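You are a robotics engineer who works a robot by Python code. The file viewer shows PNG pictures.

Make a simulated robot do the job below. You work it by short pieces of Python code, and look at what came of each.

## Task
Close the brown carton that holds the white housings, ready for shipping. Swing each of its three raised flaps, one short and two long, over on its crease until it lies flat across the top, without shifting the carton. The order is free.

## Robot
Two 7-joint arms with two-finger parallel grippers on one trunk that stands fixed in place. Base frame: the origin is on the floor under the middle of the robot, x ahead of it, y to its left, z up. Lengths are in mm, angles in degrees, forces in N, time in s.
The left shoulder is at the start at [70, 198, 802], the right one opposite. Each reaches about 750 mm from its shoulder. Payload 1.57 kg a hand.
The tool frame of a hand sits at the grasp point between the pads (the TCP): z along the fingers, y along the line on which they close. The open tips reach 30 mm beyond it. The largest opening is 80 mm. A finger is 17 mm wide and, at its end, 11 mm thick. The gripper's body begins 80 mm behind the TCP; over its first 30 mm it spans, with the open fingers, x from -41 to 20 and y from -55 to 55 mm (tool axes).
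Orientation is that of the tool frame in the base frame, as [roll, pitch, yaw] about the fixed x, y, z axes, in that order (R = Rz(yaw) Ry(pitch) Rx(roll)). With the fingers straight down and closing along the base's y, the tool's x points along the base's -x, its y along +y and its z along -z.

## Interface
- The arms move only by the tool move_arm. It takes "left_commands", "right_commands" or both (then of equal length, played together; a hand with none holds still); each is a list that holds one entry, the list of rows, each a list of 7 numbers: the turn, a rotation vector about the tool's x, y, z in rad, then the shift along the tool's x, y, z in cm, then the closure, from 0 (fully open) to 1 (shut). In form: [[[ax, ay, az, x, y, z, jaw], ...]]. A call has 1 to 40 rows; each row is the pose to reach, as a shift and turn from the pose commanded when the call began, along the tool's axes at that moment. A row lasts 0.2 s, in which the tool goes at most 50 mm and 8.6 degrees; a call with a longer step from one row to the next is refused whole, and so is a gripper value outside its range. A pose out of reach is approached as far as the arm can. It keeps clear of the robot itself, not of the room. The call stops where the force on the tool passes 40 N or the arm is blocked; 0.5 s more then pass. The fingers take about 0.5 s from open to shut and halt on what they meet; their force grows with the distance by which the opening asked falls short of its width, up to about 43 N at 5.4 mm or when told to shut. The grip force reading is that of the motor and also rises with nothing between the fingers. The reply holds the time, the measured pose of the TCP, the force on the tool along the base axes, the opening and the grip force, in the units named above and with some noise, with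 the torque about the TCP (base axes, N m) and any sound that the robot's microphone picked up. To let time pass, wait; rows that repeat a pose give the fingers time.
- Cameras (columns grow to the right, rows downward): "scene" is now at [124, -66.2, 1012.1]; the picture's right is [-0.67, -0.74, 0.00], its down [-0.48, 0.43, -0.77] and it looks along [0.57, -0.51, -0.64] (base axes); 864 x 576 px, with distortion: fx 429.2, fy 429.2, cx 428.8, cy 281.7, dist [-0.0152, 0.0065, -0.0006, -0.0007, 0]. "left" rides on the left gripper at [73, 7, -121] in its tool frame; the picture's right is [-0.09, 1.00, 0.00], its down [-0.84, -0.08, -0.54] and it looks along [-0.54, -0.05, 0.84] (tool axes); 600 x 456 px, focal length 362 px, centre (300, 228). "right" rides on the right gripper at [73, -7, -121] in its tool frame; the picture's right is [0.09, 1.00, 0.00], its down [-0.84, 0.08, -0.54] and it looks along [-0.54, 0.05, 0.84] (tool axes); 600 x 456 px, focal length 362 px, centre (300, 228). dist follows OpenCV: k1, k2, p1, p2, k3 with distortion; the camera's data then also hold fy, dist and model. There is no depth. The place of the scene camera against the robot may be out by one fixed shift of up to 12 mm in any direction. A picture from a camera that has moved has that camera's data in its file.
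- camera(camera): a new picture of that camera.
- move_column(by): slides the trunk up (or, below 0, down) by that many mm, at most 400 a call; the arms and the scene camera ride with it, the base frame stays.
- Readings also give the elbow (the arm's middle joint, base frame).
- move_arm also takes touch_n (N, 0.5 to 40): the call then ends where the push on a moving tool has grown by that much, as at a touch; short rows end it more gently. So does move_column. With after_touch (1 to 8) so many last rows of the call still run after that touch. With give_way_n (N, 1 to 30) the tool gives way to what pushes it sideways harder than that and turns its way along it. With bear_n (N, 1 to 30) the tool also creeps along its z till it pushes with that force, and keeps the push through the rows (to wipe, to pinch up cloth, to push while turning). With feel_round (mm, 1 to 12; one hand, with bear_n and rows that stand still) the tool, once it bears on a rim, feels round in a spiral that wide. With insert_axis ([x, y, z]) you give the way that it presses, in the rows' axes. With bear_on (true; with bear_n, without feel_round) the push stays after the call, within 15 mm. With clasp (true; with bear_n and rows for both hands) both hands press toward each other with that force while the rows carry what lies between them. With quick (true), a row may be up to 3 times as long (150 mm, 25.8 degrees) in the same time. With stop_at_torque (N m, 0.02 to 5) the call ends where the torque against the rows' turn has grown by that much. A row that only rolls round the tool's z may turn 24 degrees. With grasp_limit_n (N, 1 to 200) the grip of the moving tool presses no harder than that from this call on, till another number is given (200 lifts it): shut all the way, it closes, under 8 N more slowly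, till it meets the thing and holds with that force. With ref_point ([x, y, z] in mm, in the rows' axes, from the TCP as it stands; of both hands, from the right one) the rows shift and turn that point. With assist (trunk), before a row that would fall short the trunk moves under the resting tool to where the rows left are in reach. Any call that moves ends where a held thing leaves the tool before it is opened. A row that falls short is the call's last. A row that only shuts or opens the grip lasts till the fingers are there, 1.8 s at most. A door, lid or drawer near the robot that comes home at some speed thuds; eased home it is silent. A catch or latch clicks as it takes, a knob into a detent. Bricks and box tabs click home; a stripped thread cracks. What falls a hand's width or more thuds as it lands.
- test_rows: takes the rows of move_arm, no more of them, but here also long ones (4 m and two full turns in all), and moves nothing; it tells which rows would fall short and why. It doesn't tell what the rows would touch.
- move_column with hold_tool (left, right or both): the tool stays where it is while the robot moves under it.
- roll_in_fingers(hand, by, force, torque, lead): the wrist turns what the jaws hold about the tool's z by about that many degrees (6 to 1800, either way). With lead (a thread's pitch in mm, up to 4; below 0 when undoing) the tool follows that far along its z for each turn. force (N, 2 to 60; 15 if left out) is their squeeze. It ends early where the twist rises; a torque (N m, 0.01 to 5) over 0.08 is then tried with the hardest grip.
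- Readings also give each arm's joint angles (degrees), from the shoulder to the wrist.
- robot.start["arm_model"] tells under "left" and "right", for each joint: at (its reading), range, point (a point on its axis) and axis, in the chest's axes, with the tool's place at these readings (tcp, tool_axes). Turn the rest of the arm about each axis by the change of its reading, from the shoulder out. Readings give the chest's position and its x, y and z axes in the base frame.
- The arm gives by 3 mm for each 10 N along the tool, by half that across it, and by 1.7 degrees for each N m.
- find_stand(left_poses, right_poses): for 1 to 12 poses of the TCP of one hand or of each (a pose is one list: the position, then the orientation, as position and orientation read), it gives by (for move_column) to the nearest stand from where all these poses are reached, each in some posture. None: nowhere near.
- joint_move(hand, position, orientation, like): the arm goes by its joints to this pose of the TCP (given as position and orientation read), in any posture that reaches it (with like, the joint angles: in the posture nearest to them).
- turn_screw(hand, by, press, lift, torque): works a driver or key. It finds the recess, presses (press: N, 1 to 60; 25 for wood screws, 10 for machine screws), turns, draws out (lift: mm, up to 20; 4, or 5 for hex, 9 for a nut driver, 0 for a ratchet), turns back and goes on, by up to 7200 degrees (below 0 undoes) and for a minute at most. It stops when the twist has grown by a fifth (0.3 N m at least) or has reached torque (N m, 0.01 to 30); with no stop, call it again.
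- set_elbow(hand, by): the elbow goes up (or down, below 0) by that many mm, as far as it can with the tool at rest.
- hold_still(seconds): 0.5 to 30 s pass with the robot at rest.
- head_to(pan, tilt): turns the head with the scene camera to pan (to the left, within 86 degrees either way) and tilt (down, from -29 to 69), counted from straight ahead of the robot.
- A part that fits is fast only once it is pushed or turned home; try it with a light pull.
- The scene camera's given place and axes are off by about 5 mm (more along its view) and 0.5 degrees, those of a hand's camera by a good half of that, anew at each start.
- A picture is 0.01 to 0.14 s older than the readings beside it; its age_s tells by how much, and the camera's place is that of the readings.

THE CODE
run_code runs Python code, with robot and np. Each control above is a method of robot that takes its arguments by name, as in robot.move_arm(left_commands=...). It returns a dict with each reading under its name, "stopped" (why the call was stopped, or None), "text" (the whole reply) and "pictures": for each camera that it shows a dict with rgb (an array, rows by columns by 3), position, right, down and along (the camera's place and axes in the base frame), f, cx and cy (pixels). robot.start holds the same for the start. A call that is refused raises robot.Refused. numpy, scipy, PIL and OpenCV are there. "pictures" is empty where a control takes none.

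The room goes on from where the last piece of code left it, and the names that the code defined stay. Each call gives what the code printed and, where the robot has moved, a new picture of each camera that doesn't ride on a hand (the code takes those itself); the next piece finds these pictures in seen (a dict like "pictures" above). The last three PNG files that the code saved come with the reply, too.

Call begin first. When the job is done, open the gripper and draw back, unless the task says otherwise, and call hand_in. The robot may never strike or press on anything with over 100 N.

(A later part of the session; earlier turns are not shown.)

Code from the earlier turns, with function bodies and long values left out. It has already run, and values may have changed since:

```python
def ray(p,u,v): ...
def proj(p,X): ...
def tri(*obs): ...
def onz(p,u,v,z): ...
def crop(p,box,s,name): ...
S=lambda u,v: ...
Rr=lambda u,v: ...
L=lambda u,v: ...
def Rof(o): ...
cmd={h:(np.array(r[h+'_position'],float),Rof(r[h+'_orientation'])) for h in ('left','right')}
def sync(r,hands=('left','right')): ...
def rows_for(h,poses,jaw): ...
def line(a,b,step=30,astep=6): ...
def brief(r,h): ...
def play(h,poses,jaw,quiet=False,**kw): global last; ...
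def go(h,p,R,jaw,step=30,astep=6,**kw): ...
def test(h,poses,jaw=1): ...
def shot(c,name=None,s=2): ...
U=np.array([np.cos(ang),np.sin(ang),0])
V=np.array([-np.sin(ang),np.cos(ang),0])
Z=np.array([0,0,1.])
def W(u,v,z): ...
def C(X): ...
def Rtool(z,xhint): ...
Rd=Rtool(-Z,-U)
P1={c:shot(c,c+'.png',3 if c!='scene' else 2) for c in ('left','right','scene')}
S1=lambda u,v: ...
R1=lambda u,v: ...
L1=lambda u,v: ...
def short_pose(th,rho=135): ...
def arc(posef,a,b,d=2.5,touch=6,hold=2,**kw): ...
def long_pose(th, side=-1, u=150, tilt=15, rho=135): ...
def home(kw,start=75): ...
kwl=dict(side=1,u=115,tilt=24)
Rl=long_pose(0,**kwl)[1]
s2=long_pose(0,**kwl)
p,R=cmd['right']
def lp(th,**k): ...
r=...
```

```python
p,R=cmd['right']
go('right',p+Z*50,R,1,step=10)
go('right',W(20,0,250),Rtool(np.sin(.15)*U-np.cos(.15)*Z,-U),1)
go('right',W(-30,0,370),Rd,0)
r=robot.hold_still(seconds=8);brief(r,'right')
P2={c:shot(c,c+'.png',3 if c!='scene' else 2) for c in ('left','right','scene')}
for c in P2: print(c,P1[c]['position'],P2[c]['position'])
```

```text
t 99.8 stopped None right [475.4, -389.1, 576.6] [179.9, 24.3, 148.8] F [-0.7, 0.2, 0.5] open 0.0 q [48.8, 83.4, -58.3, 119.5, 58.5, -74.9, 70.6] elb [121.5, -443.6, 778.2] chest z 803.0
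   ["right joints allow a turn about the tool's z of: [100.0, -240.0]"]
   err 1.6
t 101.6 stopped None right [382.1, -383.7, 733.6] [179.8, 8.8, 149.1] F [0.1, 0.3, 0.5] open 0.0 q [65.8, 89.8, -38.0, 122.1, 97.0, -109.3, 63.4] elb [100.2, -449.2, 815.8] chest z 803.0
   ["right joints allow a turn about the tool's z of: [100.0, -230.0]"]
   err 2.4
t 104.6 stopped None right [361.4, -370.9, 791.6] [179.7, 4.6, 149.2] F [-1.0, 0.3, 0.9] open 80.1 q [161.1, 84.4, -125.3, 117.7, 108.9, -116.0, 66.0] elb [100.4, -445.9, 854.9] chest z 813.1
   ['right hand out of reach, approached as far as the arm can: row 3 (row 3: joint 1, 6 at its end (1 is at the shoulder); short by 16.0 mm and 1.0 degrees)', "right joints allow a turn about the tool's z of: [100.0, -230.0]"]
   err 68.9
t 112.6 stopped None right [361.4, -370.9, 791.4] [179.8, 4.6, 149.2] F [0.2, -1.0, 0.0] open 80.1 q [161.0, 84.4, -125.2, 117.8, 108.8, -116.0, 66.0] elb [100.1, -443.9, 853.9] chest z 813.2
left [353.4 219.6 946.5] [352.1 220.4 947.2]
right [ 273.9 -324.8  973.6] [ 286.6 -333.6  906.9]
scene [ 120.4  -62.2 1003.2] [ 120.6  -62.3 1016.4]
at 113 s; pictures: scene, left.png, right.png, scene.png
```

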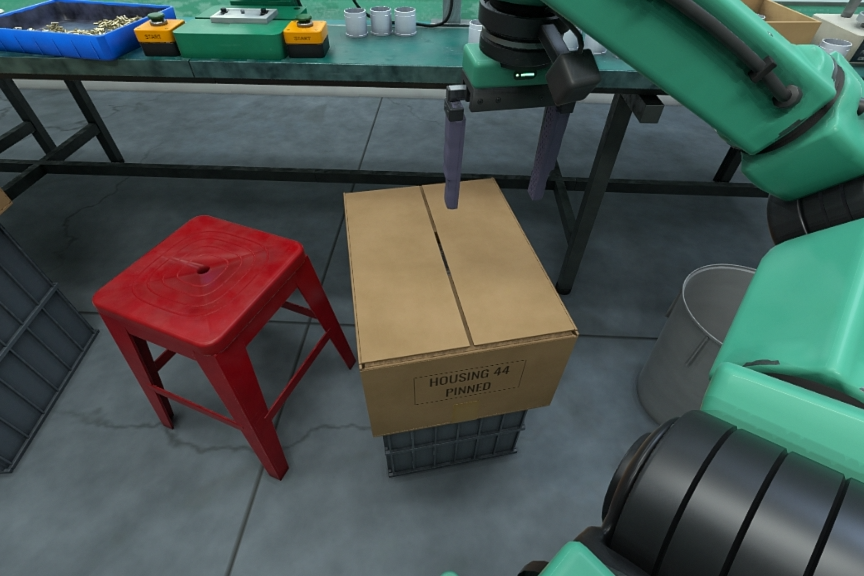

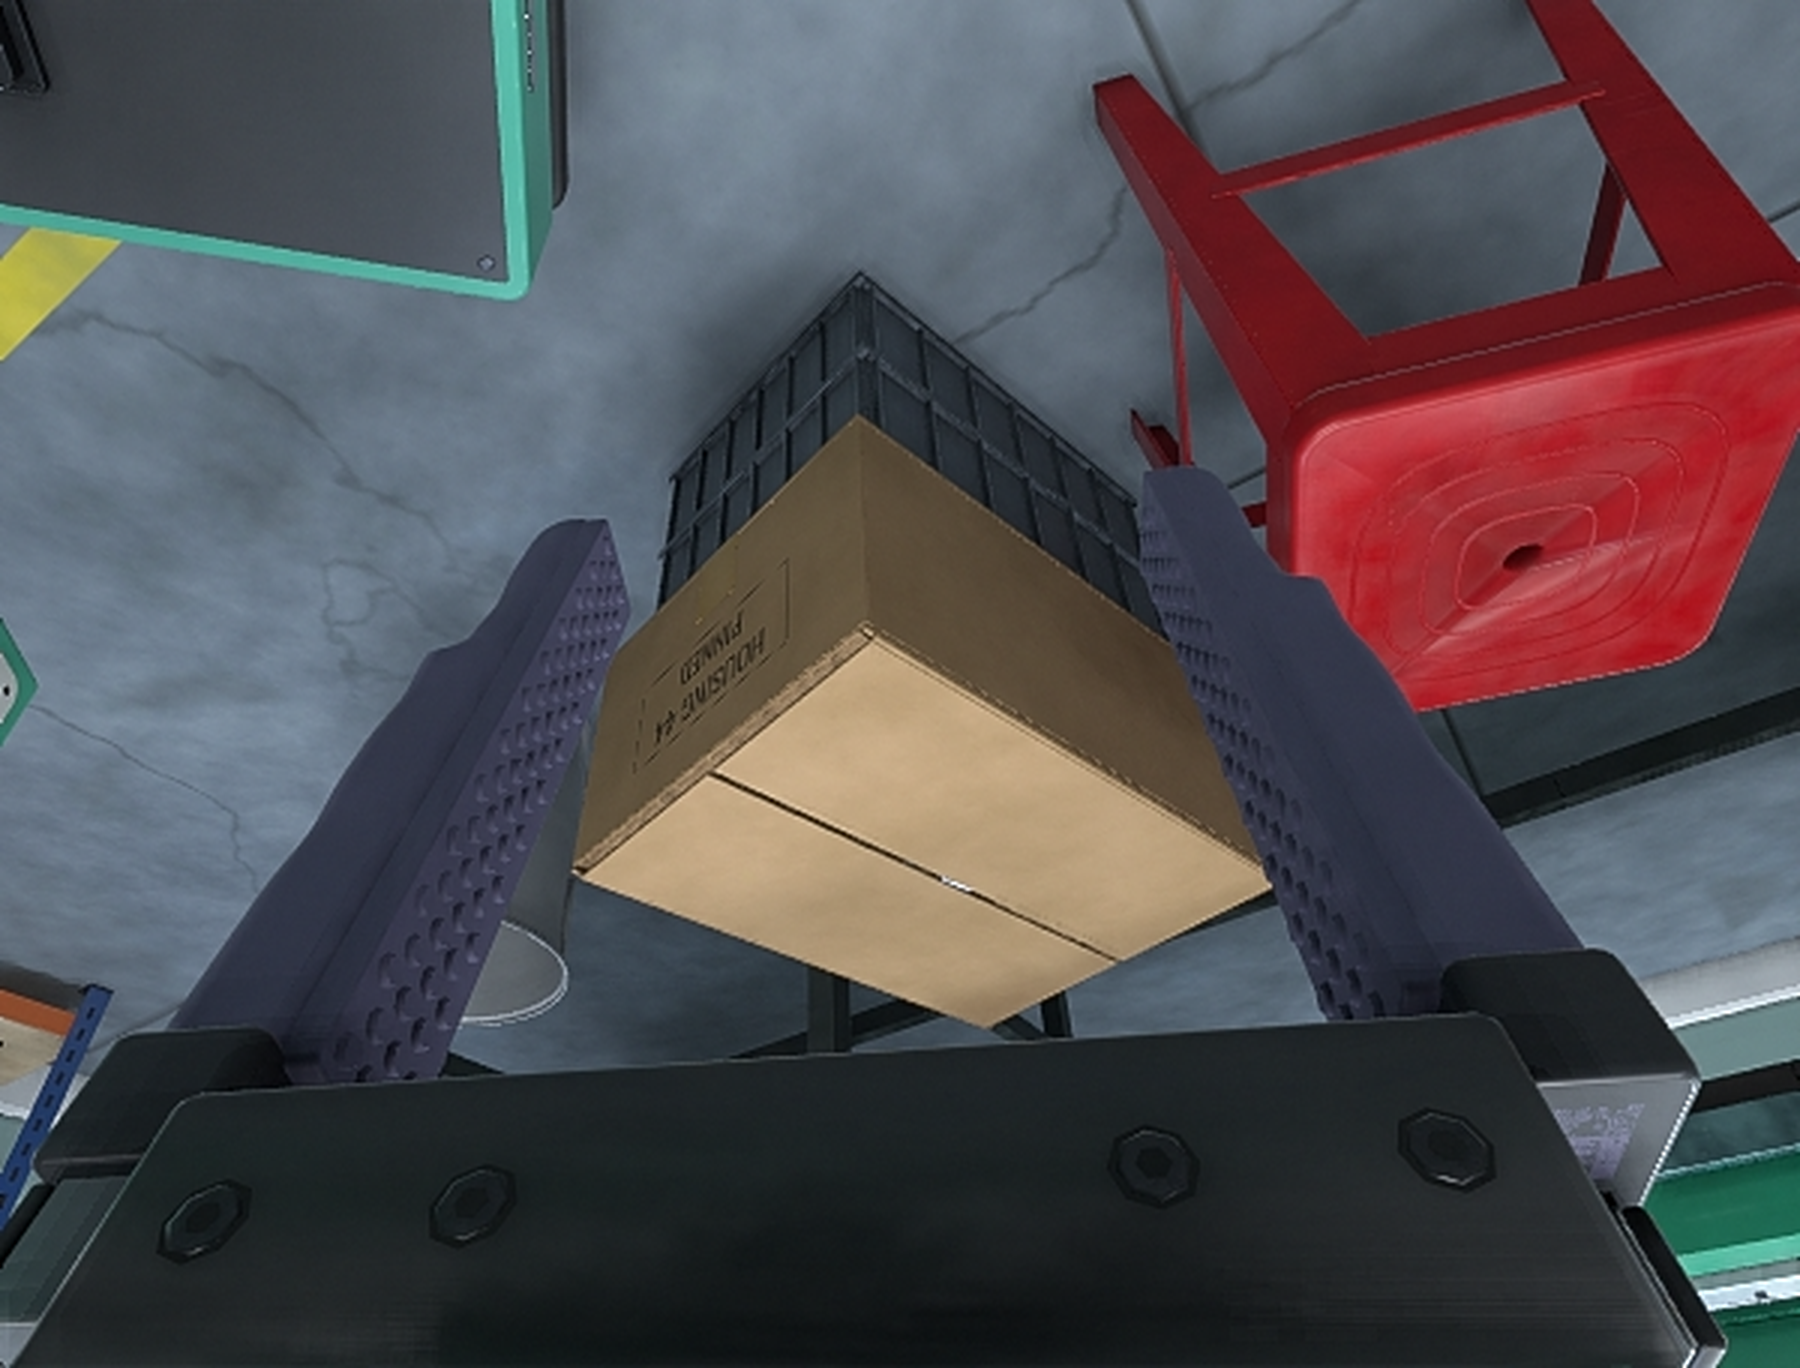

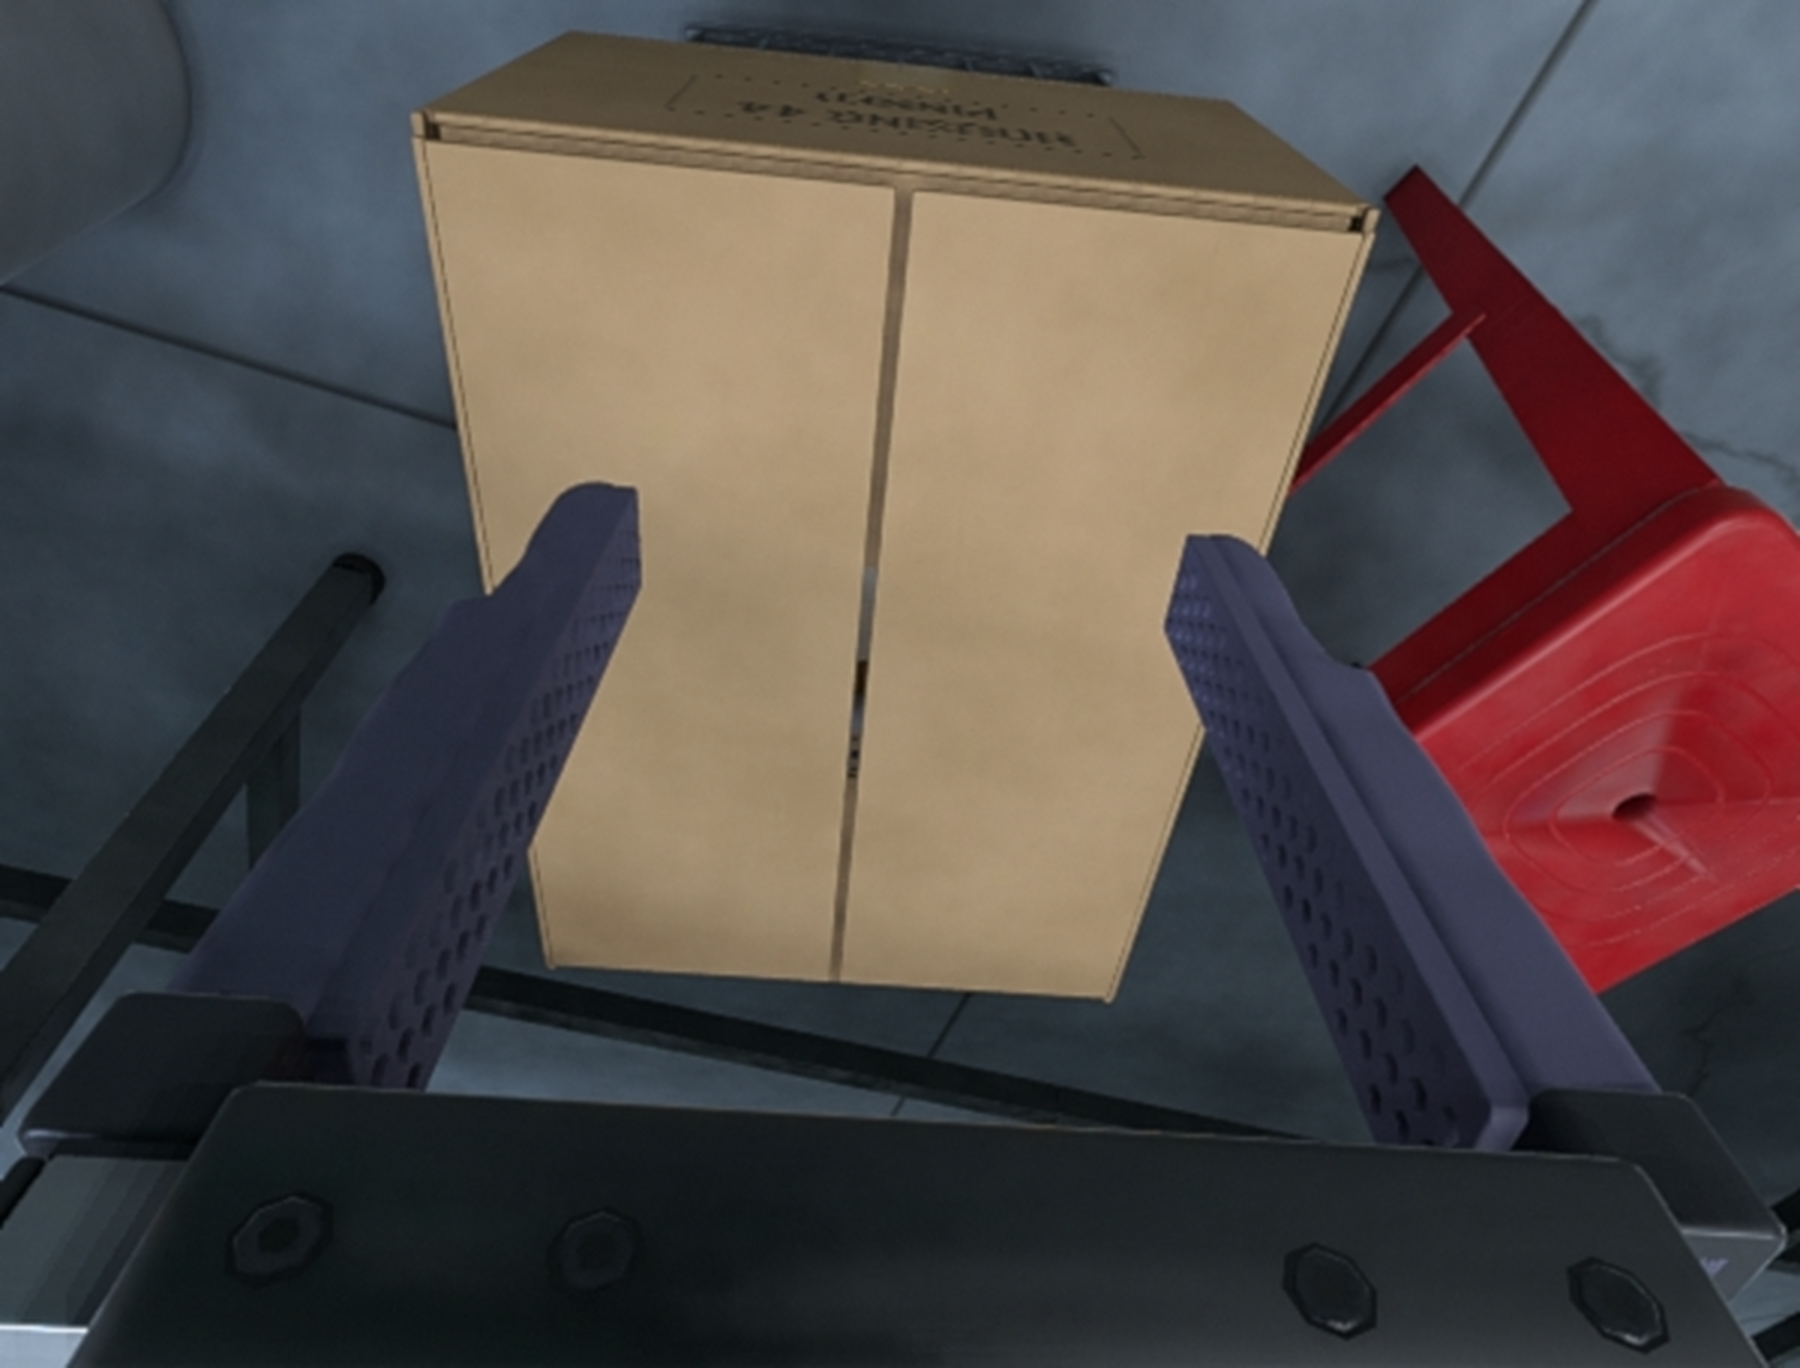

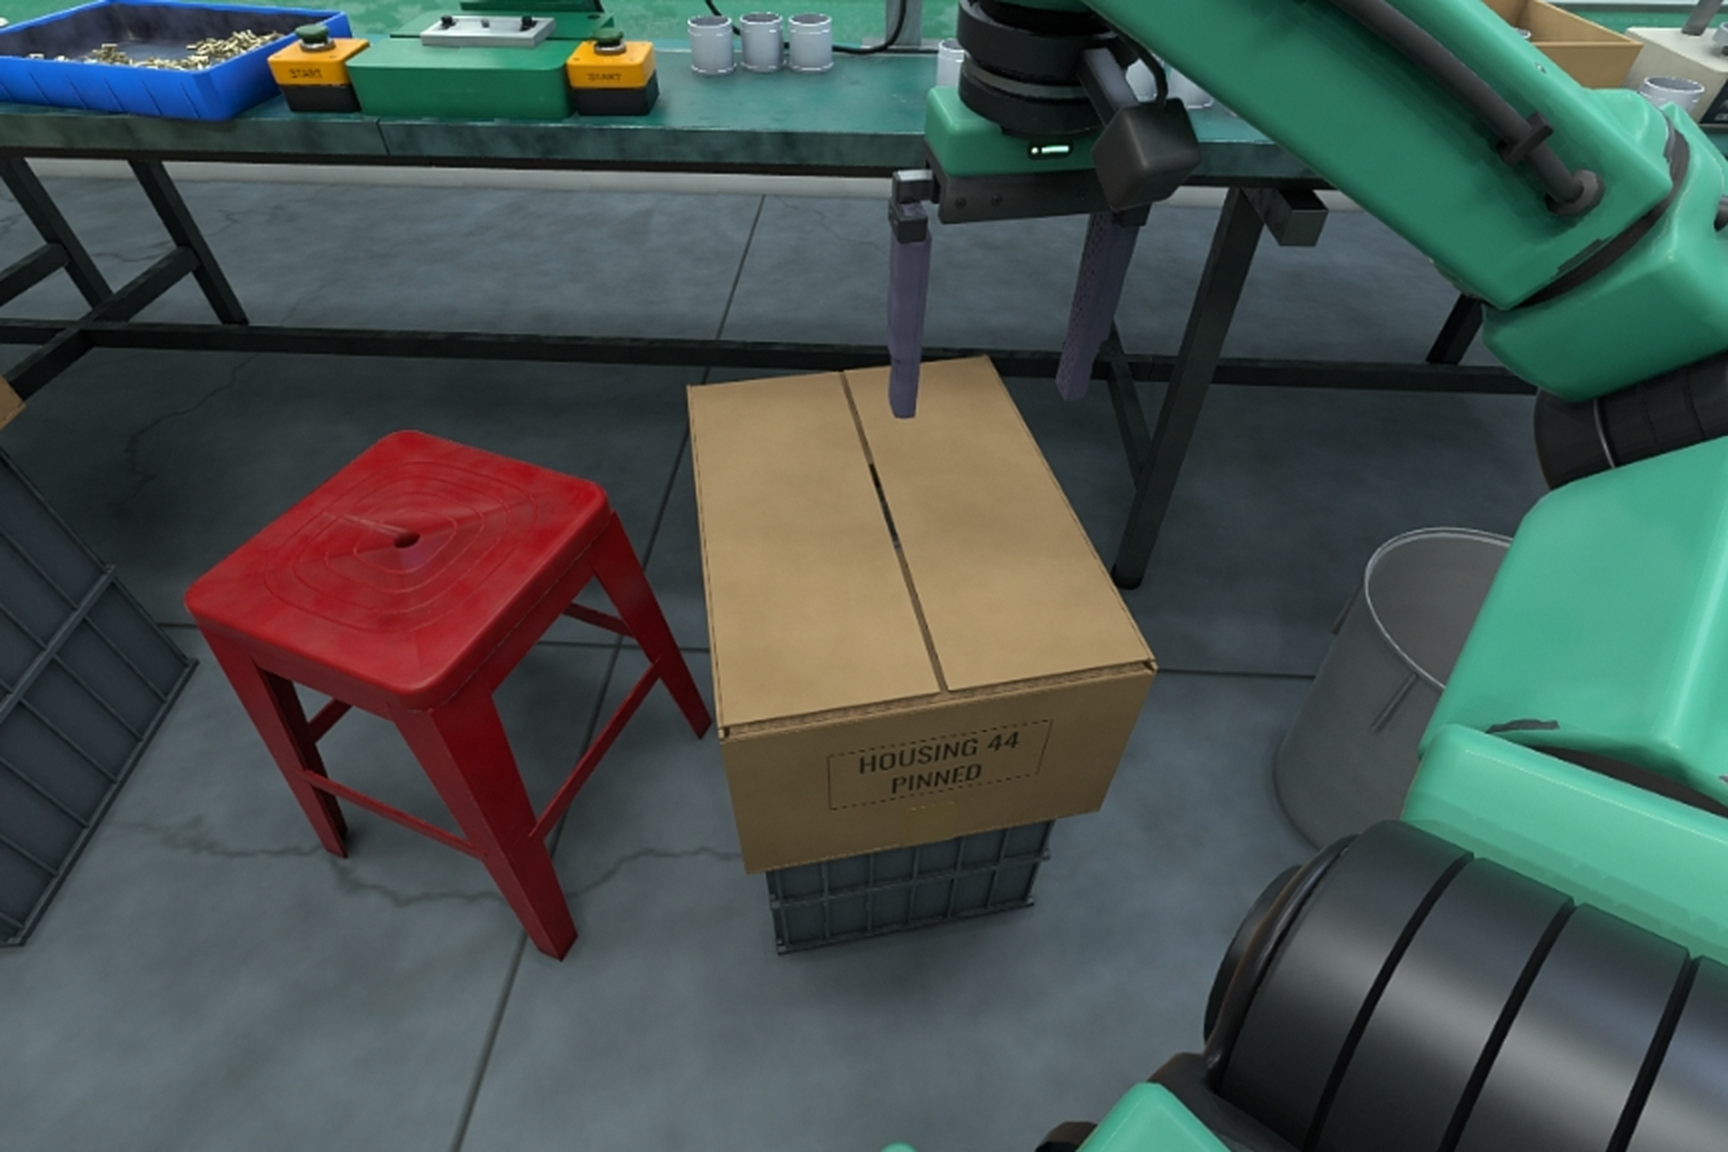

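Request:
hand_in()

```text
Handed in.
```

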